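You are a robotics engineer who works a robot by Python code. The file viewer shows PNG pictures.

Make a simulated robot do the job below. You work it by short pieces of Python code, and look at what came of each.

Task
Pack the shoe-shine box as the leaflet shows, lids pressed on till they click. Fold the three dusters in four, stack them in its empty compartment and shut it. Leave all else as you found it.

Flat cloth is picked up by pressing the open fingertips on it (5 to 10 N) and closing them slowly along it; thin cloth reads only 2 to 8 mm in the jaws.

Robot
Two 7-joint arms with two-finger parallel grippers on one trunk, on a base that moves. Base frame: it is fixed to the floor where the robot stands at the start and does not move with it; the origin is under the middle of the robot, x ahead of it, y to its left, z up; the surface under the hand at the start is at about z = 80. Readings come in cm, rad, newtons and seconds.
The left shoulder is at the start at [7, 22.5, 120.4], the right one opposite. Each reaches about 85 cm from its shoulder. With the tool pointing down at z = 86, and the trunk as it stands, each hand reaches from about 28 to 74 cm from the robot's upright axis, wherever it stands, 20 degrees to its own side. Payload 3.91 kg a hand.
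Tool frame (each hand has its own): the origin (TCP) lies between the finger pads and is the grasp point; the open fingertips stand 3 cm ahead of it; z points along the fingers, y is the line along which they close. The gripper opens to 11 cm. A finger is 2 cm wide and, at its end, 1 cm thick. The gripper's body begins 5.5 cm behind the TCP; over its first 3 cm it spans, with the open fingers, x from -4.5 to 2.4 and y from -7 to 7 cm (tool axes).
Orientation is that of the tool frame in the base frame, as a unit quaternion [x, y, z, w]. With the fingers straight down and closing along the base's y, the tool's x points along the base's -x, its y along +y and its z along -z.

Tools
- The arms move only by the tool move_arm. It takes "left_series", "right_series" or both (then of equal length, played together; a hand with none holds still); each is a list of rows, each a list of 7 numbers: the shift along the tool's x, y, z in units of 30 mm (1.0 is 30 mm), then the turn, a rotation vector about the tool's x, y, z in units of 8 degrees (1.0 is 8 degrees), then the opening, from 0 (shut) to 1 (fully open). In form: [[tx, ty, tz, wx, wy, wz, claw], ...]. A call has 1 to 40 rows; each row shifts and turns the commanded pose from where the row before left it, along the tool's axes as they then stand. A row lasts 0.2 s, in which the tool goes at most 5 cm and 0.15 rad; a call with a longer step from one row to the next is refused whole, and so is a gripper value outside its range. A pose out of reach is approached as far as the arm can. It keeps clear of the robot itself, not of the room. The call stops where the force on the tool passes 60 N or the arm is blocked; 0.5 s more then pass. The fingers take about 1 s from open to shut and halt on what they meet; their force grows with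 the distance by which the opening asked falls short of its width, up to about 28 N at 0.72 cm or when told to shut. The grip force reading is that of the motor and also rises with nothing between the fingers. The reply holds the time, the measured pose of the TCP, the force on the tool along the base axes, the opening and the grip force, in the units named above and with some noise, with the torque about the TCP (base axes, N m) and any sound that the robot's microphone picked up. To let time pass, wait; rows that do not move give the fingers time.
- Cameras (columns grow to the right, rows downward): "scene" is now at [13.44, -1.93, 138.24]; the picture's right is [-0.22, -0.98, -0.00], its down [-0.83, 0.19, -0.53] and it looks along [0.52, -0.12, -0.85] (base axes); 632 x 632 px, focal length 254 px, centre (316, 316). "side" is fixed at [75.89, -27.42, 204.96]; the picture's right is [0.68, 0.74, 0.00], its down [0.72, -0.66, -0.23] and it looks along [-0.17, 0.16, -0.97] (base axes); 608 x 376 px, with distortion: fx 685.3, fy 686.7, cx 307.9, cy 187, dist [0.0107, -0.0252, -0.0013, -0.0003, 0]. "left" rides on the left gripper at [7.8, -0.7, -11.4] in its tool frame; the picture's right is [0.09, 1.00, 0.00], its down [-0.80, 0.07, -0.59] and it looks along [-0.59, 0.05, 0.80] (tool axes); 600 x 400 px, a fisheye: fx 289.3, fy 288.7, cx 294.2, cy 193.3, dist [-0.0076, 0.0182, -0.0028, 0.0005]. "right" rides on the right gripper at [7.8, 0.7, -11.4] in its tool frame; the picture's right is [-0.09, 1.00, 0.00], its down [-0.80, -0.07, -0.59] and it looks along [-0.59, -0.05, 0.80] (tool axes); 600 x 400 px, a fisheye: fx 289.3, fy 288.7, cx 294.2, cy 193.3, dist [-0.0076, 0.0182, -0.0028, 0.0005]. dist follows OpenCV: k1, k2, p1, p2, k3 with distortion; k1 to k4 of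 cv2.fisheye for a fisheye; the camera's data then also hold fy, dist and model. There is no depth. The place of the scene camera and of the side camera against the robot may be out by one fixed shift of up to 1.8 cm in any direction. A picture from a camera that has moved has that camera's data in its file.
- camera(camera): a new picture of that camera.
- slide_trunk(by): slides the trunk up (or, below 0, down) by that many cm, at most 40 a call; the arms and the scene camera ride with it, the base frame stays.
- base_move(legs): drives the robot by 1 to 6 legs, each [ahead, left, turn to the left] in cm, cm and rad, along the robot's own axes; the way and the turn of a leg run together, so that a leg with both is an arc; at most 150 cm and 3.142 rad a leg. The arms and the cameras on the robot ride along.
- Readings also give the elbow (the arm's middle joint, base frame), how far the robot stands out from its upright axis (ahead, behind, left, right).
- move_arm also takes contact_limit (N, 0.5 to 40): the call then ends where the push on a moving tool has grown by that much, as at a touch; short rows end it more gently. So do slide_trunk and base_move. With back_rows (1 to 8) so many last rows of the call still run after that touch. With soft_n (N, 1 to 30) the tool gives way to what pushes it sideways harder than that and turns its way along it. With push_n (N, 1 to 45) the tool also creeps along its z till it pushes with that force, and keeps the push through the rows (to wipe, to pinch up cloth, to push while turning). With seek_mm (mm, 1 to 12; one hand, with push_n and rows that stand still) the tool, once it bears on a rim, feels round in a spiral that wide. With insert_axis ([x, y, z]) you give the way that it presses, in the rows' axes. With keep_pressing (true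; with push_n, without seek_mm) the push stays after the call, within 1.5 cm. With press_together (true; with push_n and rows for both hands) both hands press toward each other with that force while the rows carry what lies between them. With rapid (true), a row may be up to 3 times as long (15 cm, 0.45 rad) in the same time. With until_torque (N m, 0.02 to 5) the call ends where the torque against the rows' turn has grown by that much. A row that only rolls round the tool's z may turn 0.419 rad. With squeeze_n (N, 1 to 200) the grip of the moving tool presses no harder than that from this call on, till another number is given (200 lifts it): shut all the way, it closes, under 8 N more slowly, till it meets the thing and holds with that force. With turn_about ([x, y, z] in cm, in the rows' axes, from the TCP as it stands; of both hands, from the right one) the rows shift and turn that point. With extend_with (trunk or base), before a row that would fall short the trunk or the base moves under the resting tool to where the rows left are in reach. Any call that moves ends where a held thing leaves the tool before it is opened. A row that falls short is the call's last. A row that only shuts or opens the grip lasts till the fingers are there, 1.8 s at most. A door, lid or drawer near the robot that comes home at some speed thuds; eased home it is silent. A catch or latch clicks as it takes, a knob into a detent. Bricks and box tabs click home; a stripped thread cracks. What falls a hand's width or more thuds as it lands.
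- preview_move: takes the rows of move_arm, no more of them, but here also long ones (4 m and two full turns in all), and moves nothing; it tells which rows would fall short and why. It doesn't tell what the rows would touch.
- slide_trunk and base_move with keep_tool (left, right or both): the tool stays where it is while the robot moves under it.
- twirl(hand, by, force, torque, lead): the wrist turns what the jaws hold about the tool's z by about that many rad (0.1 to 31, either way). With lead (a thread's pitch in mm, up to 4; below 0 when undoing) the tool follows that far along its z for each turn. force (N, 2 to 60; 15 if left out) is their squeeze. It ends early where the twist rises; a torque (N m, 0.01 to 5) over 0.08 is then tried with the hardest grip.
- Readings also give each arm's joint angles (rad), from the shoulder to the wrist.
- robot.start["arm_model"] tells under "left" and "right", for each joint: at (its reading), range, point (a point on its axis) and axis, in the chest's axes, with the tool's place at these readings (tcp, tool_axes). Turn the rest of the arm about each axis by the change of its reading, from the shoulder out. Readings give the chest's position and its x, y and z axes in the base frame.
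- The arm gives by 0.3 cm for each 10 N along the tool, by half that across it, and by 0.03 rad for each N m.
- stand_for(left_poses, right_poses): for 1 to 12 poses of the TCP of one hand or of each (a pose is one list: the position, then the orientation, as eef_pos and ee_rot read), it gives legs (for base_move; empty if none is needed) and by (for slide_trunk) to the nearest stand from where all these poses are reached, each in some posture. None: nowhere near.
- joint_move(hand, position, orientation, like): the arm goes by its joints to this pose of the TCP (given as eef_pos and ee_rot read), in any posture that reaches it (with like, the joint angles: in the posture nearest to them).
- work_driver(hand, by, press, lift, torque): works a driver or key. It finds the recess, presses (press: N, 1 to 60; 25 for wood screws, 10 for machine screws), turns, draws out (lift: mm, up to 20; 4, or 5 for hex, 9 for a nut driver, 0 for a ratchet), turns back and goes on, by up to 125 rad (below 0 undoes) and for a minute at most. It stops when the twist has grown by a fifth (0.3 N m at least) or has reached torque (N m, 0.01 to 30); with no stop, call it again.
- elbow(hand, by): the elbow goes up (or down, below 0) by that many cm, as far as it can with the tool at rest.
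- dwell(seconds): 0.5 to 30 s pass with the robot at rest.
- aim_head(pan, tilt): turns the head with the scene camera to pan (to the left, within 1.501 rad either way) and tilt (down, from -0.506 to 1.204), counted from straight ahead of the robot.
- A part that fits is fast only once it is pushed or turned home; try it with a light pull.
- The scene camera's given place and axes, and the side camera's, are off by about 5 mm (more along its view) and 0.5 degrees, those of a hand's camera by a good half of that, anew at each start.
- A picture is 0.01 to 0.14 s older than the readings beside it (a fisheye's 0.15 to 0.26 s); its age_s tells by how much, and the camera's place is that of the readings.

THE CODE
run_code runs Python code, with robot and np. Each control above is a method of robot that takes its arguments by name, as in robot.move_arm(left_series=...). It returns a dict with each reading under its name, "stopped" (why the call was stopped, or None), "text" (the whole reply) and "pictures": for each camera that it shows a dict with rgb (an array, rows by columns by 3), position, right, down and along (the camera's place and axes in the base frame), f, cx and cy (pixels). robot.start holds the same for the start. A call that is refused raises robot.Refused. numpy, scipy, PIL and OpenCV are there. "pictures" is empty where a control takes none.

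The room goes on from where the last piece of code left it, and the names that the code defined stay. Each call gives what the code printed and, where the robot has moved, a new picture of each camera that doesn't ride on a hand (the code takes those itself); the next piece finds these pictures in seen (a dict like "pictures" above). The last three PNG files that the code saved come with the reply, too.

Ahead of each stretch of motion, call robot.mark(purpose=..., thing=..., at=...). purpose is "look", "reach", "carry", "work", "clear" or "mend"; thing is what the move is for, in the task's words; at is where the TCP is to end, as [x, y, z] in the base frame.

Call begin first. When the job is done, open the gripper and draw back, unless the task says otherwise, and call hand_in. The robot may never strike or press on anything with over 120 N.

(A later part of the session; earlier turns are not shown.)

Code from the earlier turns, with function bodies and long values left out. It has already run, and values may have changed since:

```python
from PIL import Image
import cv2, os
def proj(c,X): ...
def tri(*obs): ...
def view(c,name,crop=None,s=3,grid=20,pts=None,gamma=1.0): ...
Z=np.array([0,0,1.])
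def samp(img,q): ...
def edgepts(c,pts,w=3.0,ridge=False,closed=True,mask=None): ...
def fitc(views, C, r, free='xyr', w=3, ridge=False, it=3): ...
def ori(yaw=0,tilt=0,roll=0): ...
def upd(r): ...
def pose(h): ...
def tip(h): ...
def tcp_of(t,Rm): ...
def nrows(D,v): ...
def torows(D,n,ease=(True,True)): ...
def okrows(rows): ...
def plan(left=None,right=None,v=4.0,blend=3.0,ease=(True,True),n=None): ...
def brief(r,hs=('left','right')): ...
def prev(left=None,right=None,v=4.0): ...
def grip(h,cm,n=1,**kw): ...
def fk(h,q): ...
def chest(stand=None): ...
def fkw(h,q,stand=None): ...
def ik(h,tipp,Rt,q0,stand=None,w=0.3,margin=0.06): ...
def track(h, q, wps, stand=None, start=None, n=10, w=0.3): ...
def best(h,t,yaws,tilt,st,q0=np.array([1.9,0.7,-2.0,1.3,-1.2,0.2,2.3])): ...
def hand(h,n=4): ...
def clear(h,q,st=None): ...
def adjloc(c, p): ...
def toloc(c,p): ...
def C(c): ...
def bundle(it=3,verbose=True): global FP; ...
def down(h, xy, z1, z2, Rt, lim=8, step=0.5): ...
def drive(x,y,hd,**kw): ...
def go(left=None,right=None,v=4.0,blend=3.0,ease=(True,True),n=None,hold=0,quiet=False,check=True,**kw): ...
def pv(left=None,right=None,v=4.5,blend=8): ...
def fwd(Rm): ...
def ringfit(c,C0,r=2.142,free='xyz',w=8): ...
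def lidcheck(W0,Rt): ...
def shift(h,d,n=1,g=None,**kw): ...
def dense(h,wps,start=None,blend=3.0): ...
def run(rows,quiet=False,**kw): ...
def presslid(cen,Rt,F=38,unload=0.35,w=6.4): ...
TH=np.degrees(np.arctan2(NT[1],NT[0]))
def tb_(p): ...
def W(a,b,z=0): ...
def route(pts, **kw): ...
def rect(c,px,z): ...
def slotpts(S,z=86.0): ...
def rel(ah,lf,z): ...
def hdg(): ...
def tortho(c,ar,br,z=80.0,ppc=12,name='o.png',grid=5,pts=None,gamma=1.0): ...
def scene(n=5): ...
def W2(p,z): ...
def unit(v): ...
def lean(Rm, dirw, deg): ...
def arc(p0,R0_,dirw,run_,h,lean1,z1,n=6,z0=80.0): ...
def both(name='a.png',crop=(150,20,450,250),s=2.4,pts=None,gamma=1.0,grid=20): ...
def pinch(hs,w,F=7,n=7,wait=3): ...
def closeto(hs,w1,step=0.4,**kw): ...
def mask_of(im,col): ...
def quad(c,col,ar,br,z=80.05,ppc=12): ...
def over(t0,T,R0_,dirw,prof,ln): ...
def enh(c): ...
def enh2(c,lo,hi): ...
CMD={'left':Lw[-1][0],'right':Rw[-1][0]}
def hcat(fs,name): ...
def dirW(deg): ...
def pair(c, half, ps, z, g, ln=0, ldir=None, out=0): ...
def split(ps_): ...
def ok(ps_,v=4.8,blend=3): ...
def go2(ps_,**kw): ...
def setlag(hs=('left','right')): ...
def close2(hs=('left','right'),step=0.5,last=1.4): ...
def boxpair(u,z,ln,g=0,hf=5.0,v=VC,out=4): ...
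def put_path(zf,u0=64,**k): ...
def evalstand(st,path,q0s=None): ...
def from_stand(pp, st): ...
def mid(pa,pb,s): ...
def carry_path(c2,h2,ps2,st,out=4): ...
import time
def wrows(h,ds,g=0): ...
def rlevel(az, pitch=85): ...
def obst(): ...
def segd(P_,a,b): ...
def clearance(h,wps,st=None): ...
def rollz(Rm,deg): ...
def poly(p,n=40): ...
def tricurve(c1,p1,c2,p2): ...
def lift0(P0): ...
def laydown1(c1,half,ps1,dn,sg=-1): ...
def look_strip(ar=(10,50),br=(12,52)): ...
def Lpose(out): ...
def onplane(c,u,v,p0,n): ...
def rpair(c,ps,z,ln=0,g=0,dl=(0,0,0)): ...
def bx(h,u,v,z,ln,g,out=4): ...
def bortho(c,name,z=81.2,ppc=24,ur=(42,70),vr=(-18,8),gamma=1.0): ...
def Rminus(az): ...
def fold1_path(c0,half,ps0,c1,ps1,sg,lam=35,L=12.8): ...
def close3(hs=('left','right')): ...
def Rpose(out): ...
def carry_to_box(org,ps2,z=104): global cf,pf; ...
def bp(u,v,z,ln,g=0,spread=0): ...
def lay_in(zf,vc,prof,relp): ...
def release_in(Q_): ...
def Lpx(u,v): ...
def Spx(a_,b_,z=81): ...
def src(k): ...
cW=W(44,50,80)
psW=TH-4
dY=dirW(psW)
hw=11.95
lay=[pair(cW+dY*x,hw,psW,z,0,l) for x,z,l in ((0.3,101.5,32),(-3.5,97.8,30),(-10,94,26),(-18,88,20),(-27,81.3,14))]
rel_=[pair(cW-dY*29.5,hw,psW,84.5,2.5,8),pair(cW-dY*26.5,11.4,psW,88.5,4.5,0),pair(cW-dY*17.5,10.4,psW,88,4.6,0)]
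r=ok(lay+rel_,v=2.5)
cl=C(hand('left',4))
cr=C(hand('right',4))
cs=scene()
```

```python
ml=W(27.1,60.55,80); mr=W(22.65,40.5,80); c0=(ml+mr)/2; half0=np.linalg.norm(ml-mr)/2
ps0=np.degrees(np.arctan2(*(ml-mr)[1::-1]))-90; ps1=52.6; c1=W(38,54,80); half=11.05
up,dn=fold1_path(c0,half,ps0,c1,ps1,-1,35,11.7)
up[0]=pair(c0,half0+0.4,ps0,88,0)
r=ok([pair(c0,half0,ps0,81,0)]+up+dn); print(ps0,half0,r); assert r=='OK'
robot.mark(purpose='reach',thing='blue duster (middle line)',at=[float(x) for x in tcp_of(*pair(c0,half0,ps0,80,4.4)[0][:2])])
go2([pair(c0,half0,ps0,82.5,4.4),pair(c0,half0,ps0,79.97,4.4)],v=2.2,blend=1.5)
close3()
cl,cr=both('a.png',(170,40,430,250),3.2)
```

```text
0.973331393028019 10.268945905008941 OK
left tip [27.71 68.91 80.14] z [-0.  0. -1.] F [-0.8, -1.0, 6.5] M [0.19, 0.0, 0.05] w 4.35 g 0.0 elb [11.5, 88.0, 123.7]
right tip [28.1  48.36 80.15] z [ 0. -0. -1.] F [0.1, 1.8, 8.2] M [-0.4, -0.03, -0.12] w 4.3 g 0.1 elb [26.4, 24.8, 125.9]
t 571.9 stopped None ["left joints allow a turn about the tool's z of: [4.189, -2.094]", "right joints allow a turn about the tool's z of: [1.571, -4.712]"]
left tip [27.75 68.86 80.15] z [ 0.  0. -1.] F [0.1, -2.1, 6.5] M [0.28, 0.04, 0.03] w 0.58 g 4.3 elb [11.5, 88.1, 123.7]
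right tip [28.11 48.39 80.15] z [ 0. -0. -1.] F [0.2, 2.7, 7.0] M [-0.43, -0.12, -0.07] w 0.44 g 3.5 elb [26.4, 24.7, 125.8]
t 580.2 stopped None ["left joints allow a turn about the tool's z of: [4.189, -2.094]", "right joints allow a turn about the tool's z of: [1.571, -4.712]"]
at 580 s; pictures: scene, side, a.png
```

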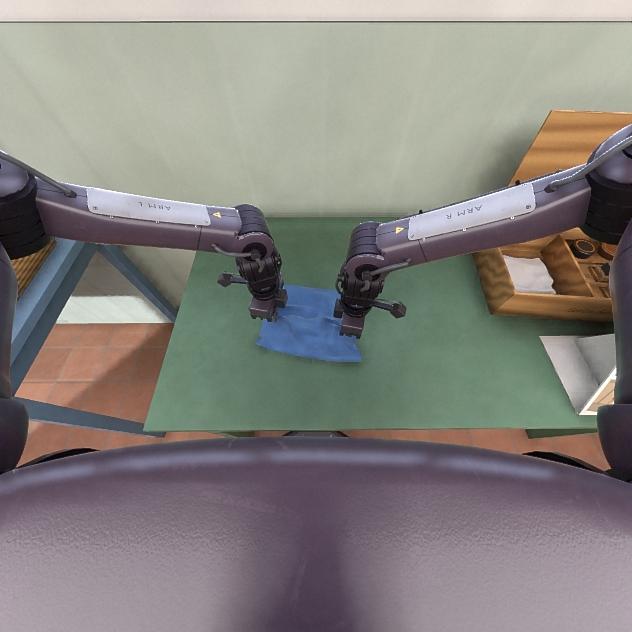

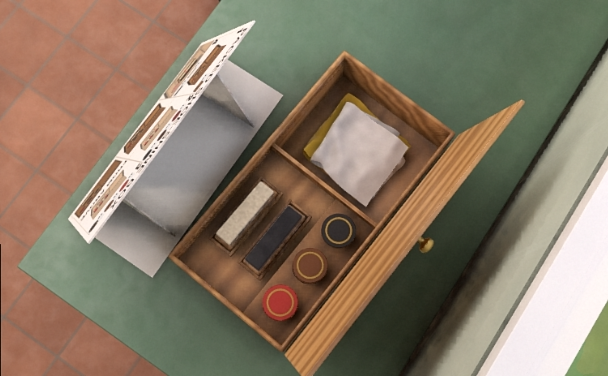

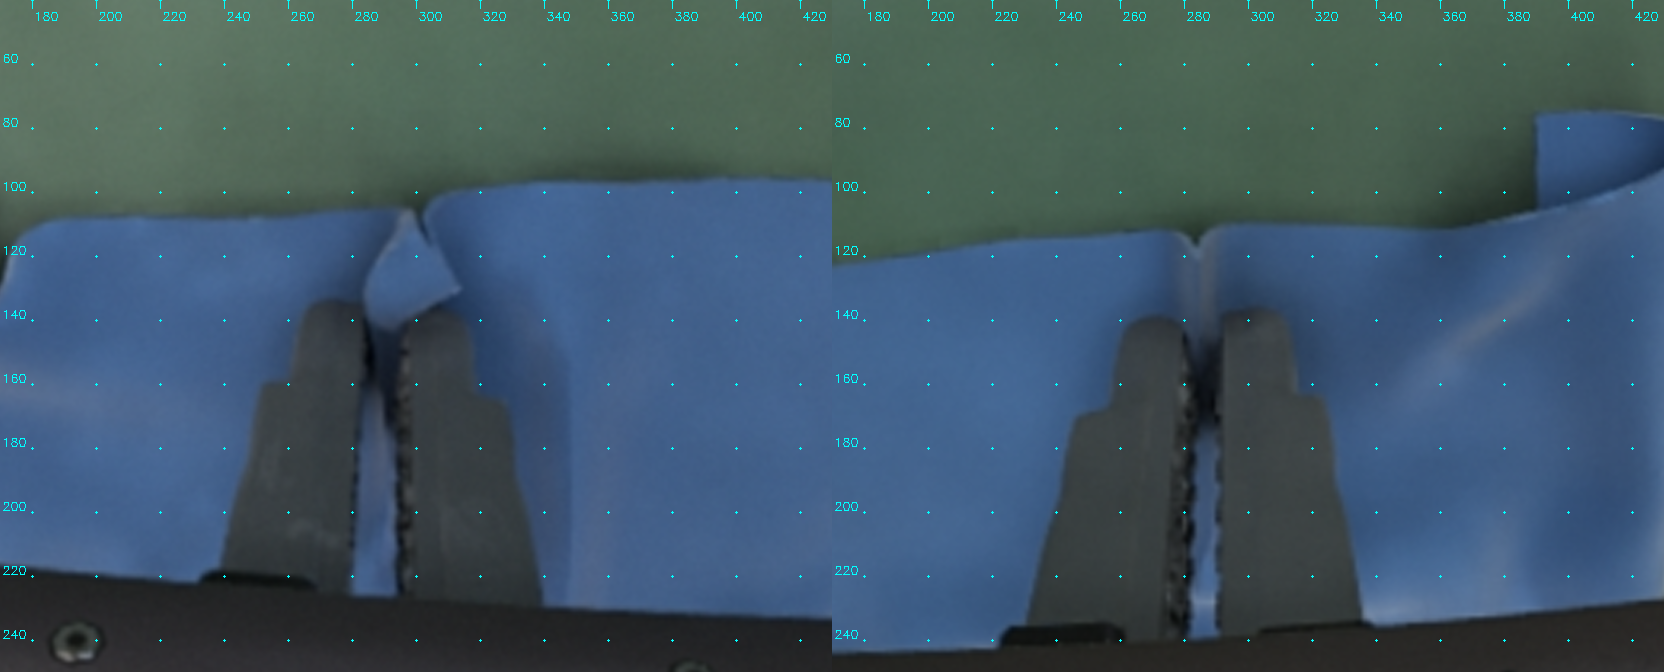

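```python
robot.mark(purpose='work',thing='blue duster (first fold)',at=[float(x) for x in tcp_of(*dn[-1][0][:2])])
lift0(pair(c0,half0,ps0,80,0))
go2(up,v=2.6,blend=4)
cl,cr=both('a.png',(220,20,360,170),5)
cs=scene(3); view(cs,'s.png',(220,200,380,320),6,0)
```

```text
left tip [27.67 68.86 80.81] z [-0.01 -0.   -1.  ] F [0.6, -0.7, 2.5] M [0.17, 0.16, 0.01] w 0.24 g 28.1 elb [11.4, 88.2, 124.1]
right tip [28.1  48.41 80.78] z [-0. -0. -1.] F [0.2, 1.6, -2.2] M [-0.23, -0.05, 0.0] w 0.22 g 28.4 elb [26.3, 24.5, 126.2]
t 581.3 stopped None ["left joints allow a turn about the tool's z of: [4.189, -2.094]", "right joints allow a turn about the tool's z of: [1.571, -4.712]"]
left tip [30.96 71.91 94.89] z [ 0.   -0.01 -1.  ] F [1.2, -0.7, 0.9] M [-0.01, 0.09, -0.07] w 0.24 g 28.2 elb [8.5, 89.5, 131.6]
right tip [48.62 58.58 95.06] z [ 0. -0. -1.] F [-2.2, 1.5, -1.0] M [0.07, -0.1, -0.12] w 0.22 g 27.7 elb [22.7, 41.1, 127.81]
t 585.6 stopped None ["left joints allow a turn about the tool's z of: [5.061, -1.222]", "right joints allow a turn about the tool's z of: [1.396, -3.316]"]
at 586 s; pictures: scene, side, a.png, s.png
```

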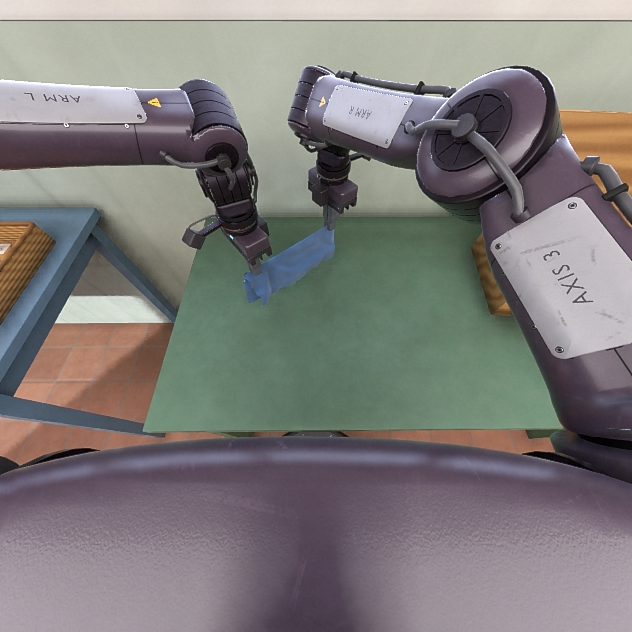

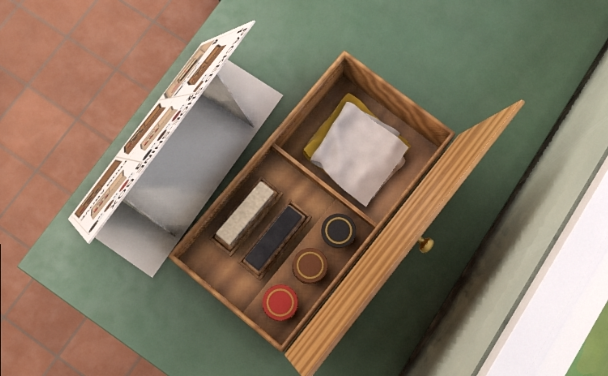

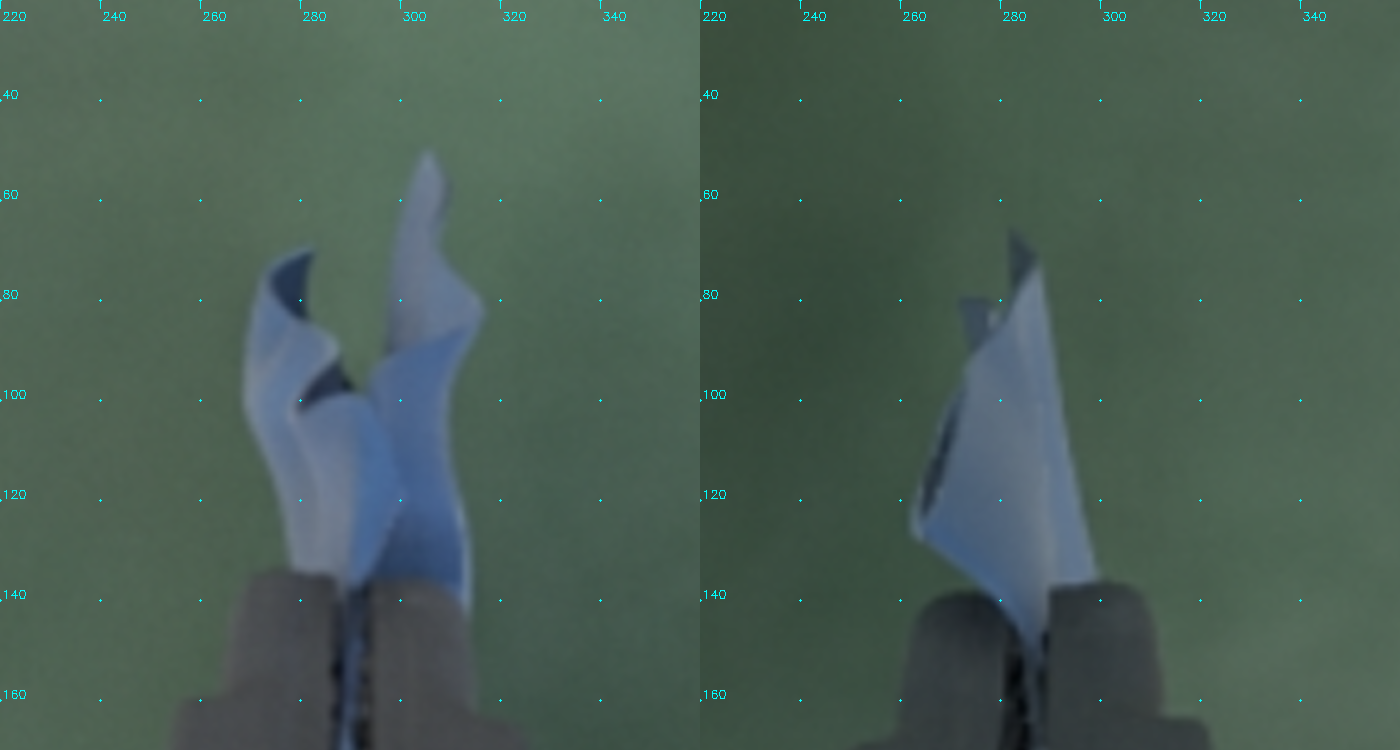

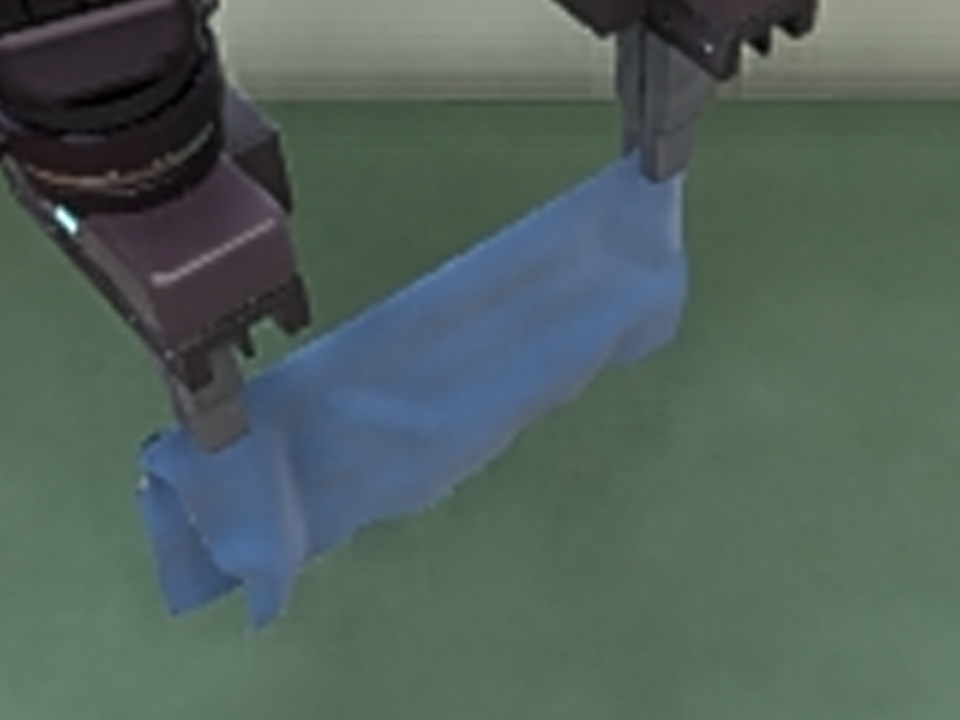

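```python
time.sleep(1.0)
cs=scene(8); cl=C(hand('left',6)); cr=C(hand('right',6))
for nm,o in (('near-left',((cs,263.3,304.7),(cl,282,70))),('far-left',((cs,248.7,302),(cl,305.5,50))),('r1',((cs,332.3,257),(cr,282,66))),('r2',((cs,332.3,257),(cr,272.5,79.5))),('r3',((cs,334.5,245),(cr,287.5,72)))):
    X,e=tri(*o); print(nm,tb_(X),e)
view(enh2(cs,30,190),'s.png',(235,215,345,315),9,10)
view(enh2(cl,20,180),'_l.png',(250,40,330,150),8,10); view(enh2(cr,20,180),'_r.png',(245,50,325,160),8,10); hcat(['_l.png','_r.png'],'a.png')
```

```text
near-left [29.15 63.33 83.69] [0.26 0.26]
far-left [28.9  66.43 85.7 ] [0. 0.]
r1 [46.98 44.21 82.21] [0.22 0.22]
r2 [46.84 44.93 82.73] [0.51 0.51]
r3 [46.82 43.67 87.15] [0.42 0.42]
at 586 s; pictures: s.png, a.png
```

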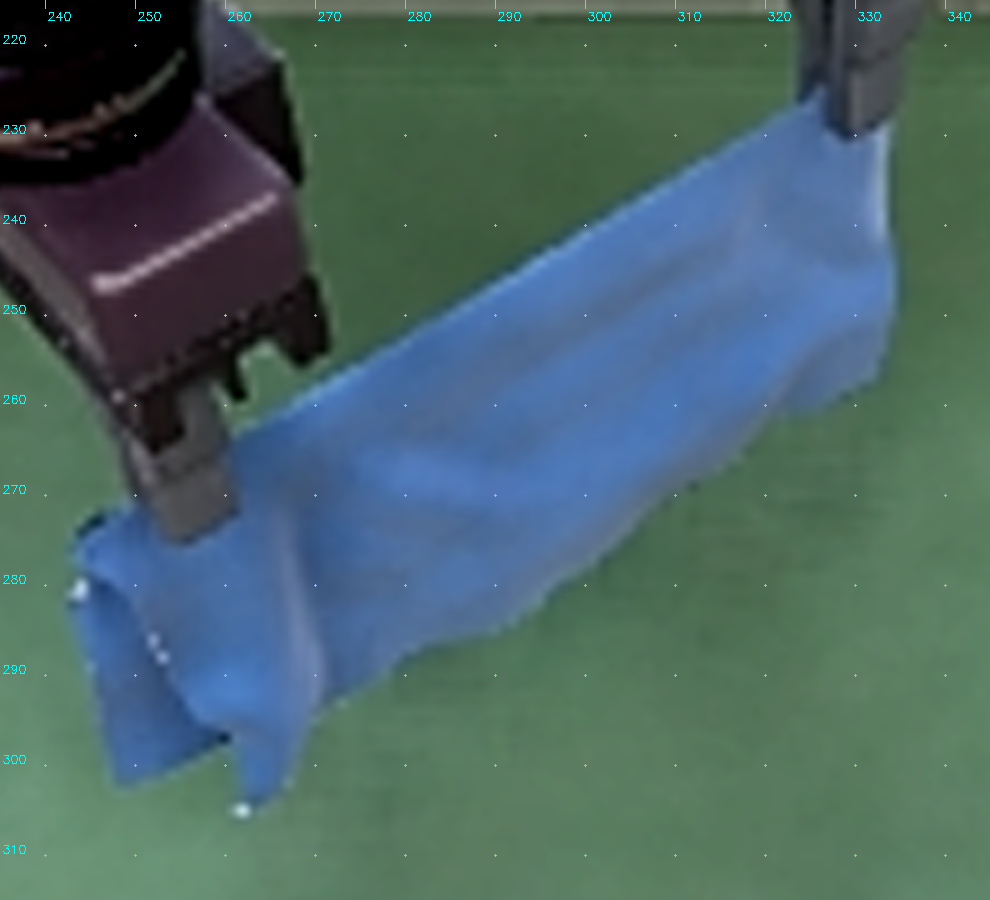

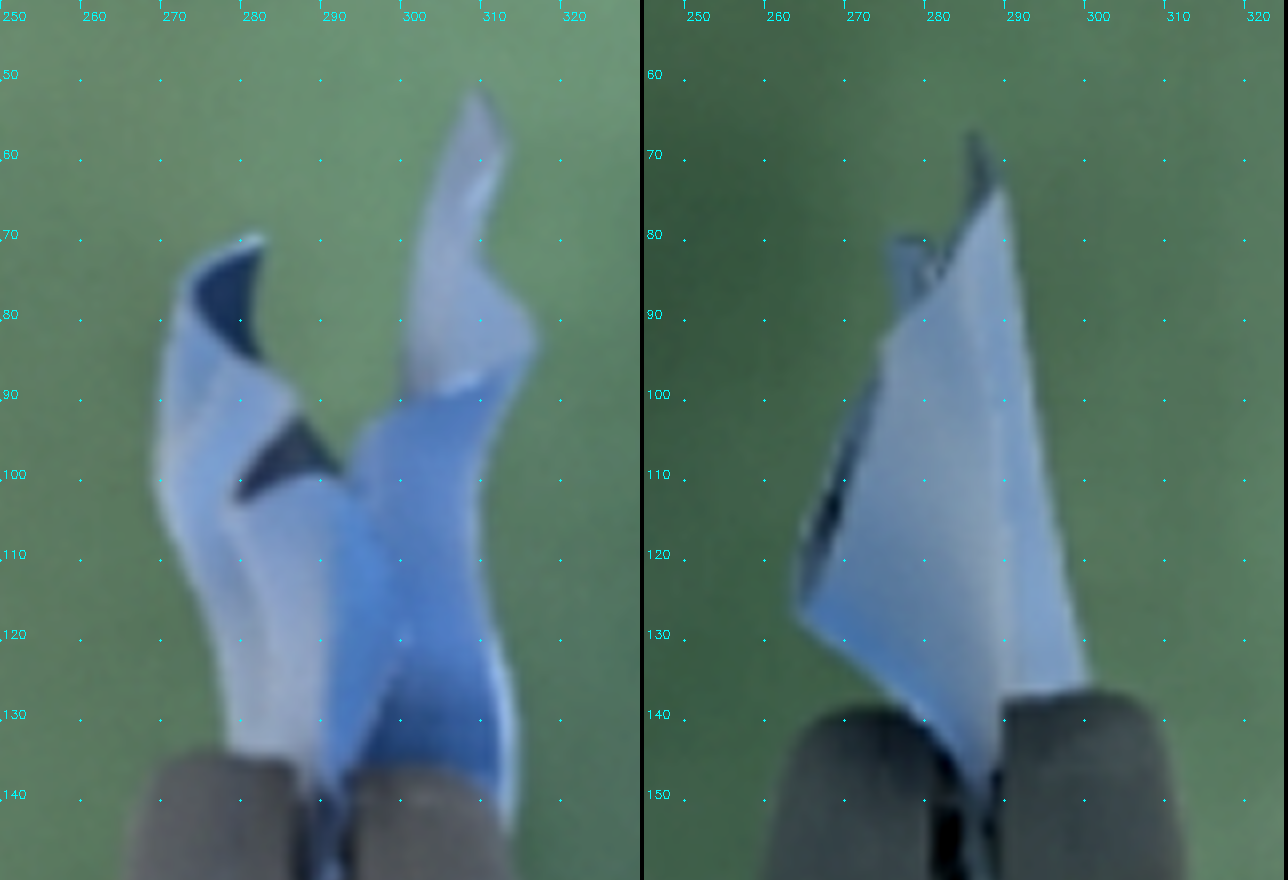

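```python
laydown1(c1,half,ps1,dn)
cl,cr,cs=look_strip((10,50),(28,68))
```

```text
left tip [38.83 63.74 90.01] z [-0.07 -0.09 -0.99] F [0.6, -0.3, 0.0] M [0.14, 0.09, -0.03] w 4.52 g 0.0 elb [14.9, 78.3, 129.9]
right tip [28.44 50.32 90.05] z [ 0.07  0.08 -0.99] F [1.1, 1.0, 0.1] M [0.0, 0.0, -0.08] w 4.52 g 0.1 elb [25.6, 20.0, 126.1]
t 596.6 stopped None ["left joints allow a turn about the tool's z of: [3.491, -2.967]", "right joints allow a turn about the tool's z of: [0.698, -5.585]"]
at 597 s; pictures: scene, side, a.png
```

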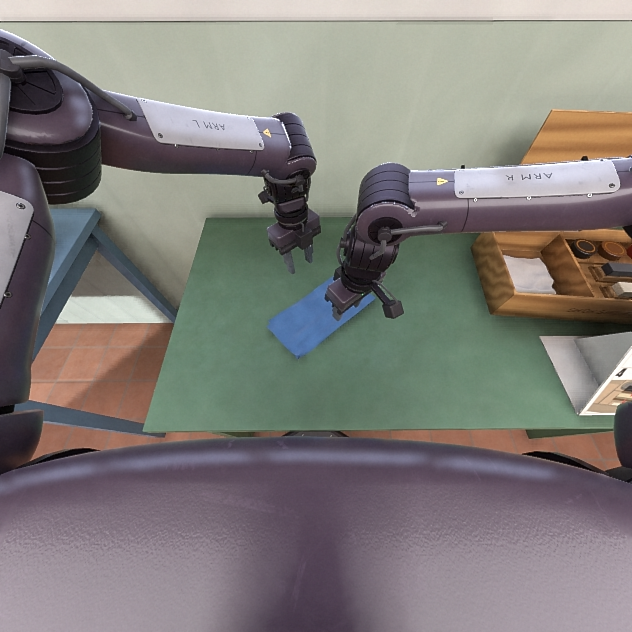

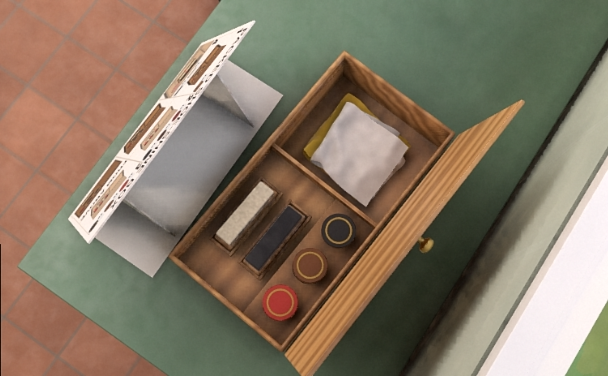

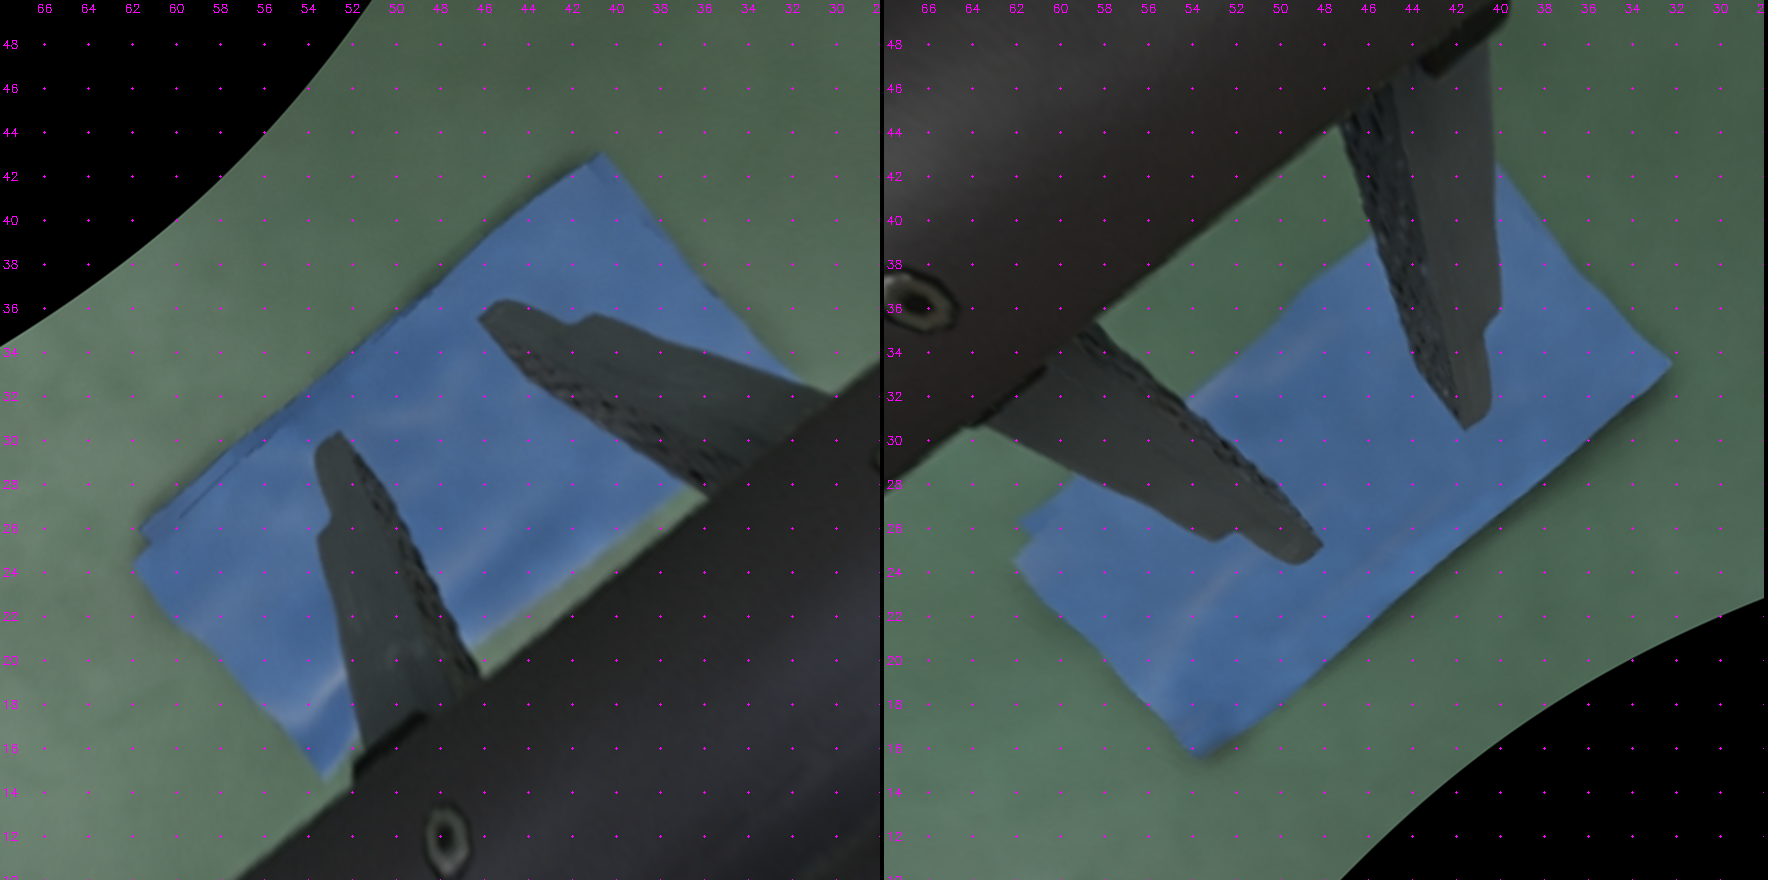

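```python
ps2=-36.8; e2=dirW(ps2+90); d2_=dirW(ps2); F0=W(24.05,42.9,80)
def sortho(c,z,name,xr=(-16,16),yr=(-4,17),ppc=28):
    xs=np.arange(xr[0],xr[1],1/ppc); ys=np.arange(yr[1],yr[0],-1/ppc); Xg,Yg=np.meshgrid(xs,ys)
    P3=F0+Xg[...,None]*d2_+Yg[...,None]*e2+(z-80)*Z
    q=proj(c,P3).astype(np.float32); im=cv2.remap(np.ascontiguousarray(c['rgb']),q[...,0],q[...,1],cv2.INTER_CUBIC)
    for x in range(xr[0],xr[1],2):
        cv2.putText(im,str(x),(int((x-xr[0])*ppc),12),0,0.4,(255,0,255),1)
        for y in range(yr[0],yr[1],2): cv2.circle(im,(int((x-xr[0])*ppc),int((yr[1]-y)*ppc)),1,(255,0,255),-1)
    for y in range(yr[0],yr[1],2): cv2.putText(im,str(y),(2,int((yr[1]-y)*ppc)),0,0.4,(255,0,255),1)
    Image.fromarray(im).save(name)
sortho(enh2(cl,30,200),80.3,'_l.png'); sortho(enh2(cr,30,200),80.5,'_r.png'); hcat(['_l.png','_r.png'],'a.png')
```

```text
at 597 s; pictures: a.png
```

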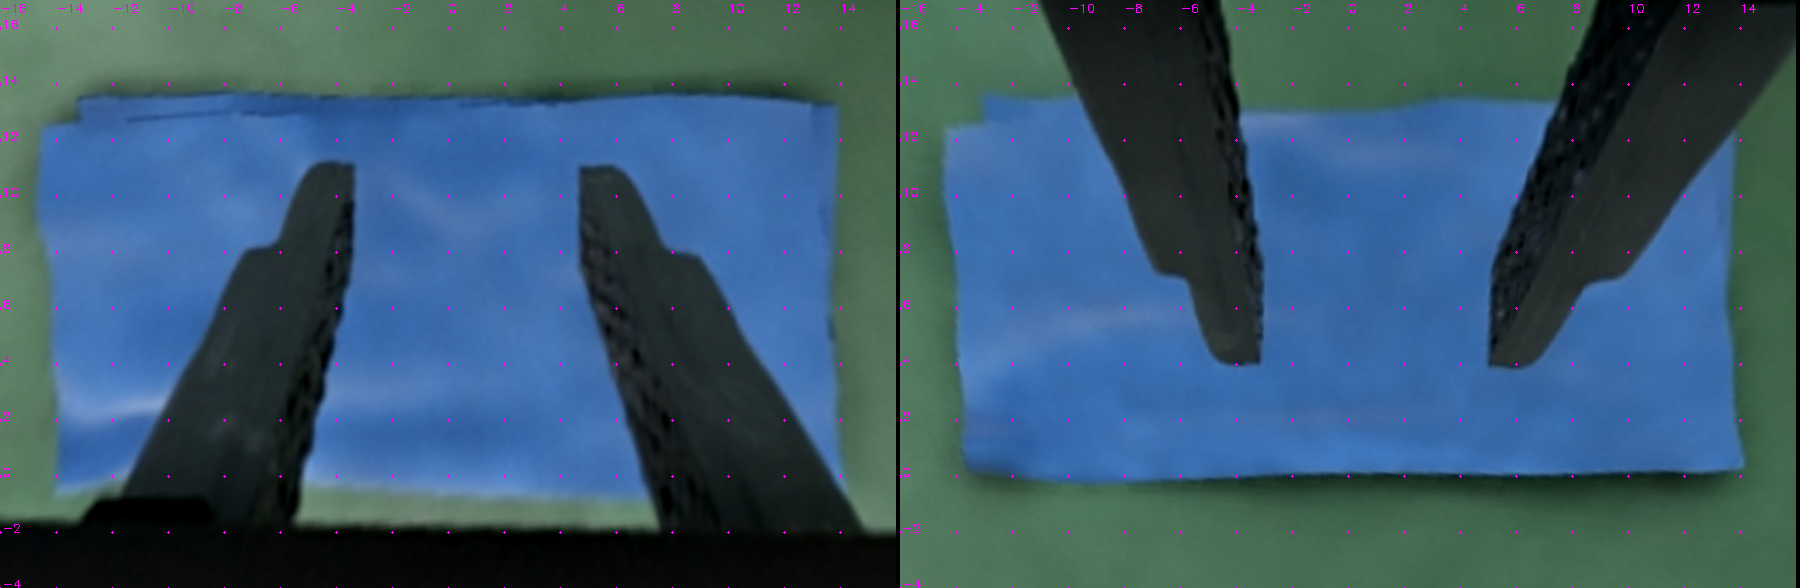

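```python
Fm=F0+d2_*0.15+e2*0.1
pr=Fm+e2*1.55; pl=Fm+e2*9.8-d2_*0.55
robot.mark(purpose='reach',thing='blue duster (middle of the strip)',at=[float(x) for x in pr+Z*3])
go(left=[(pl+e2*0.6+Z*3.5,Lpose(14),6.7),(pl+Z*1.05,Lpose(14),6.7)],right=[(pr-e2*0.2+Z*3,Rpose(4),6.6),(pr+Z*0.1,Rpose(4),6.6)],v=2.4,blend=2)
CMD['right']=pr+Z*0.1
closeto(['right'],1.5,1.0,quiet=True); grip('right',0,n=2)
cl,cr=both('a.png',(190,50,400,240),4)
```

```text
left tip [34.43 59.17 81.  ] z [-0.14 -0.19 -0.97] F [0.3, 0.0, 3.3] M [0.13, 0.12, -0.09] w 6.73 g 0.0 elb [15.8, 78.8, 123.7]
right tip [29.91 52.29 80.25] z [ 0.04  0.05 -1.  ] F [0.7, -0.3, 4.4] M [-0.1, -0.17, -0.02] w 6.61 g 0.1 elb [26.6, 24.4, 121.1]
t 598.5 stopped None ["left joints allow a turn about the tool's z of: [2.793, -2.618]", "right joints allow a turn about the tool's z of: [0.873, -5.411]"]
right tip [29.94 52.33 80.25] z [ 0.04  0.06 -1.  ] F [-1.1, 1.0, 5.4] M [-0.16, 0.04, -0.01] w 0.39 g 27.9 elb [26.6, 24.3, 121.0]
t 602.7 stopped None ["right joints allow a turn about the tool's z of: [0.873, -5.411]"]
at 603 s; pictures: scene, side, a.png
```

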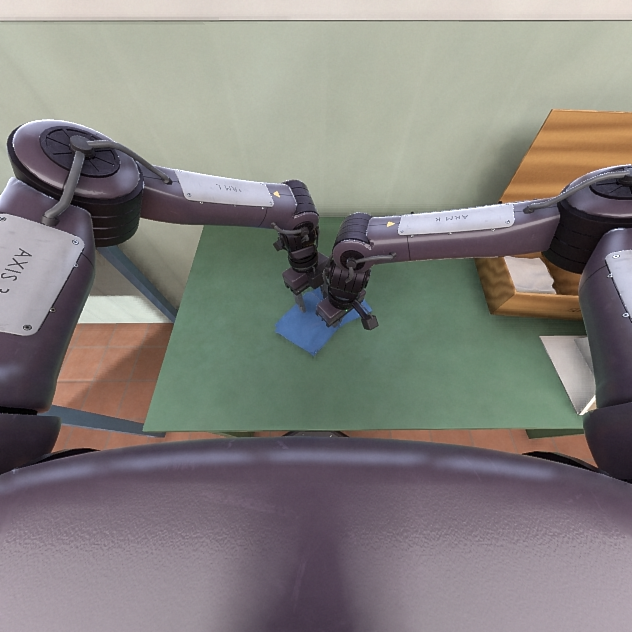

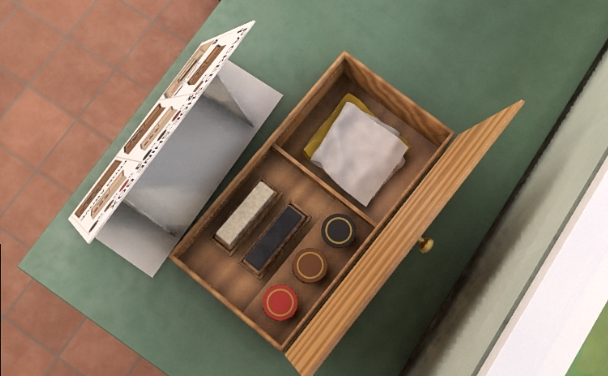

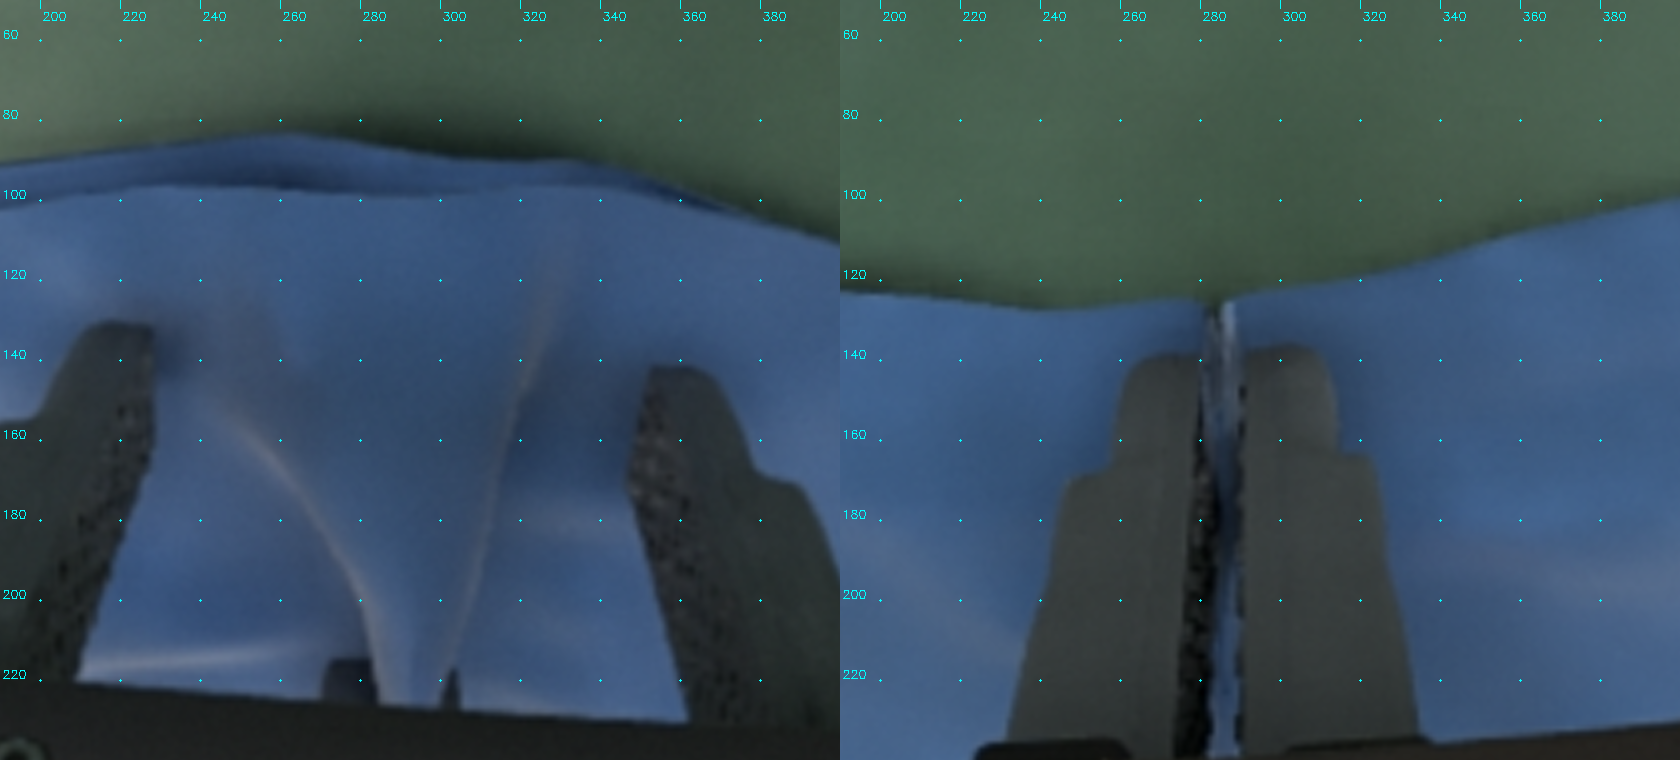

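```python
go(left=[(pl+Z*0.22,Lpose(14),6.7)],n=2,blend=0.5)
CMD['left']=pl+Z*0.22
closeto(['left'],1.7,1.25)
cl=C(hand('left',12)); view(enh2(cl,0,170),'_0.png',(200,60,380,240),4.5,10,gamma=0.8); view(enh2(cl,0,150),'_1.png',(255,85,325,160),11,5,gamma=0.7); hcat(['_0.png','_1.png'],'a.png')
```

```text
left tip [34.47 59.23 80.45] z [-0.15 -0.19 -0.97] F [-1.7, -1.0, 9.0] M [0.51, 0.04, -0.37] w 6.73 g 0.0 elb [15.9, 78.4, 123.2]
t 603.3 stopped None ["left joints allow a turn about the tool's z of: [2.793, -2.793]"]
left tip [34.49 59.23 80.45] z [-0.15 -0.19 -0.97] F [0.4, -1.0, 8.4] M [0.41, 0.02, -0.22] w 1.72 g 1.6 elb [15.9, 78.3, 123.19]
t 606.3 stopped None ["left joints allow a turn about the tool's z of: [2.793, -2.793]"]
at 606 s; pictures: scene, side, a.png
```

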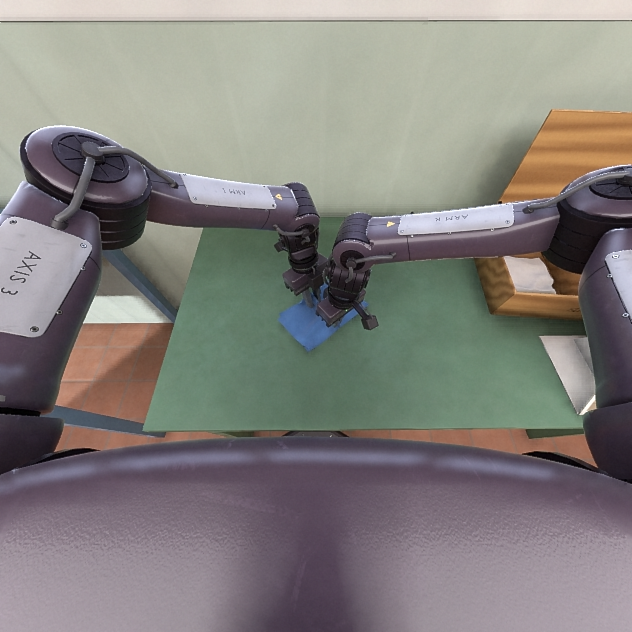

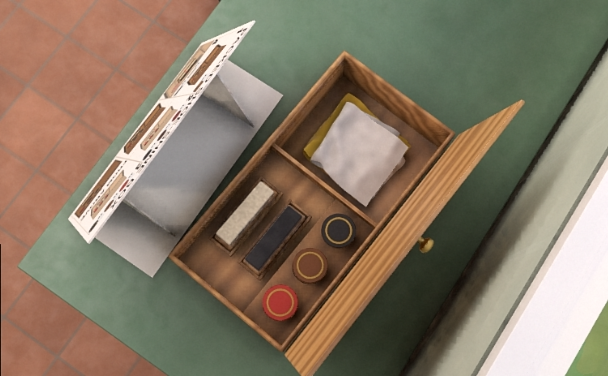

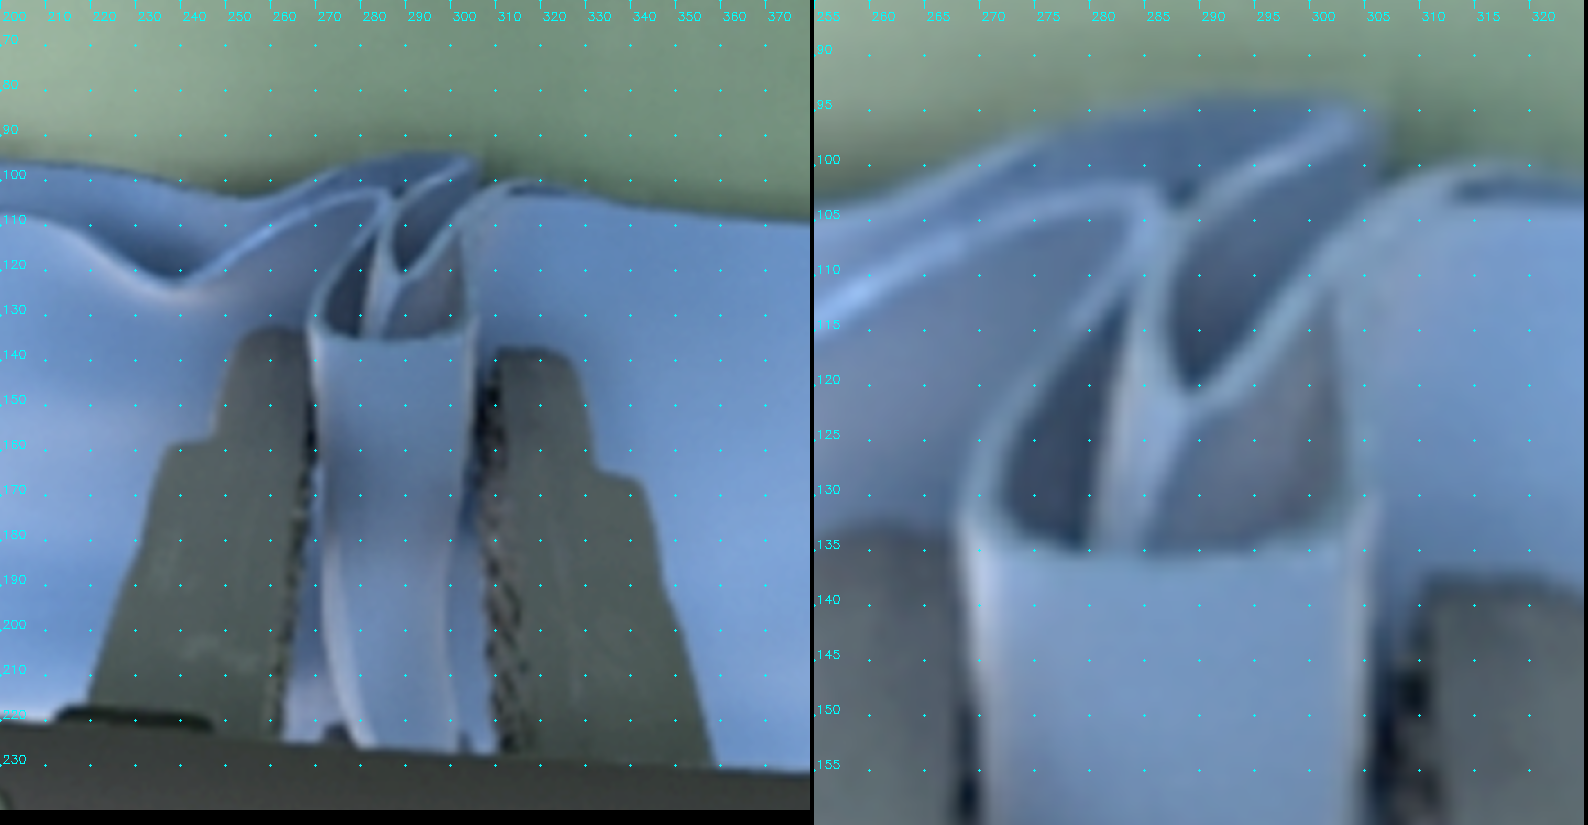

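```python
r=grip('left',0,n=2)
cl=C(hand('left',8)); view(enh2(cl,0,170),'a.png',(245,80,335,200),7,10,gamma=0.7)
```

```text
left tip [34.55 59.16 80.45] z [-0.15 -0.19 -0.97] F [2.1, -2.6, 8.0] M [0.48, 0.26, -0.17] w 0.99 g 28.1 elb [16.0, 78.2, 123.2]
t 607.3 stopped None ["left joints allow a turn about the tool's z of: [2.793, -2.793]"]
at 607 s; pictures: scene, side, a.png
```

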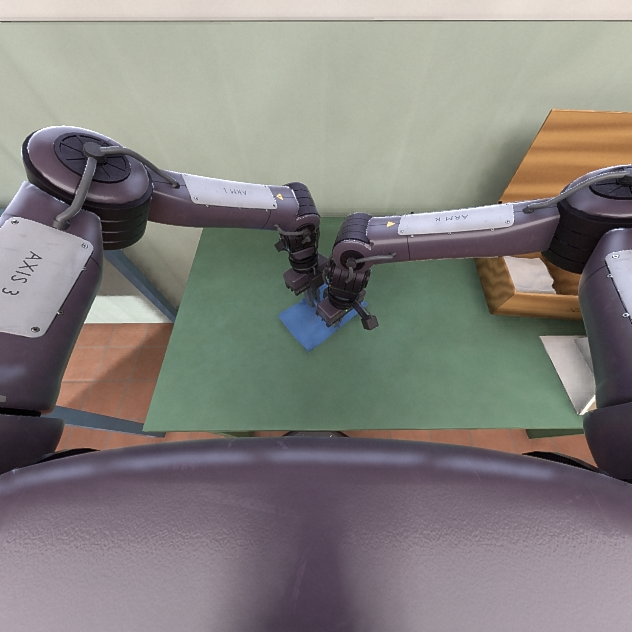

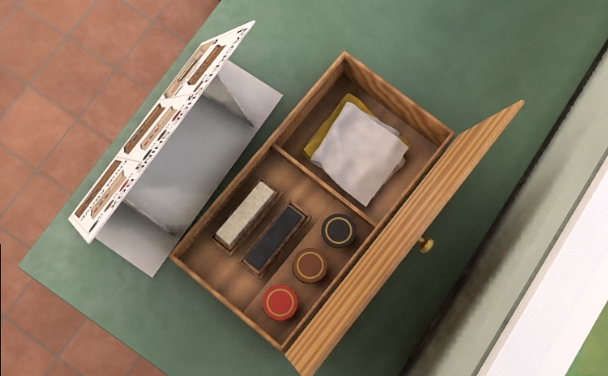

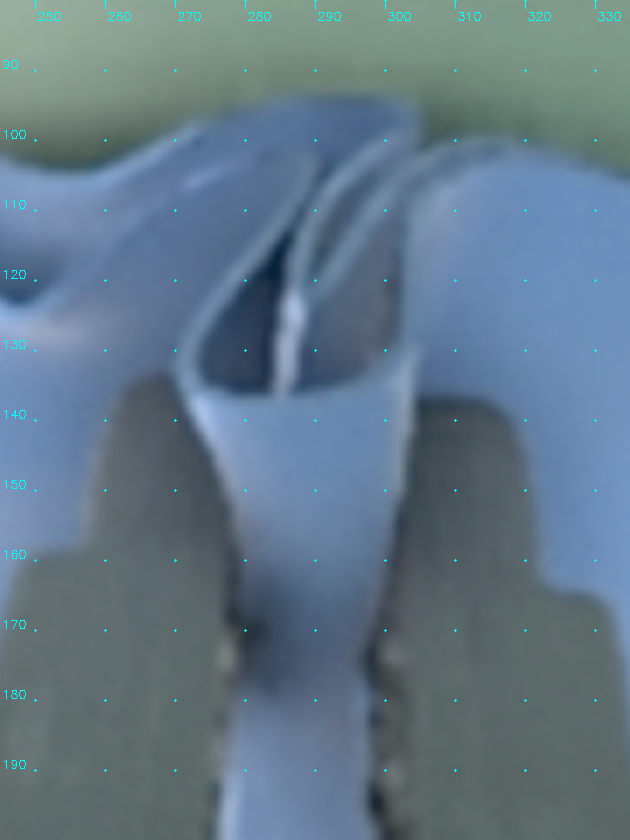

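```python
cl=C(hand('left',10)); cr=C(hand('right',6))
sortho(enh2(cl,10,190),80.3,'_l.png',yr=(-4,17)); sortho(enh2(cr,10,190),80.4,'_r.png'); hcat(['_l.png','_r.png'],'a.png')
view(enh2(cl,10,190),'l.png',(40,40,540,260),3,20,gamma=0.85)
print((tip('left')-F0)@d2_,(tip('left')-F0)@e2,(tip('right')-F0)@d2_,(tip('right')-F0)@e2)
```

```text
-0.2866409972254821 9.939785513620265 0.1063596052204449 1.6920851229506697
at 607 s; pictures: a.png, l.png
```

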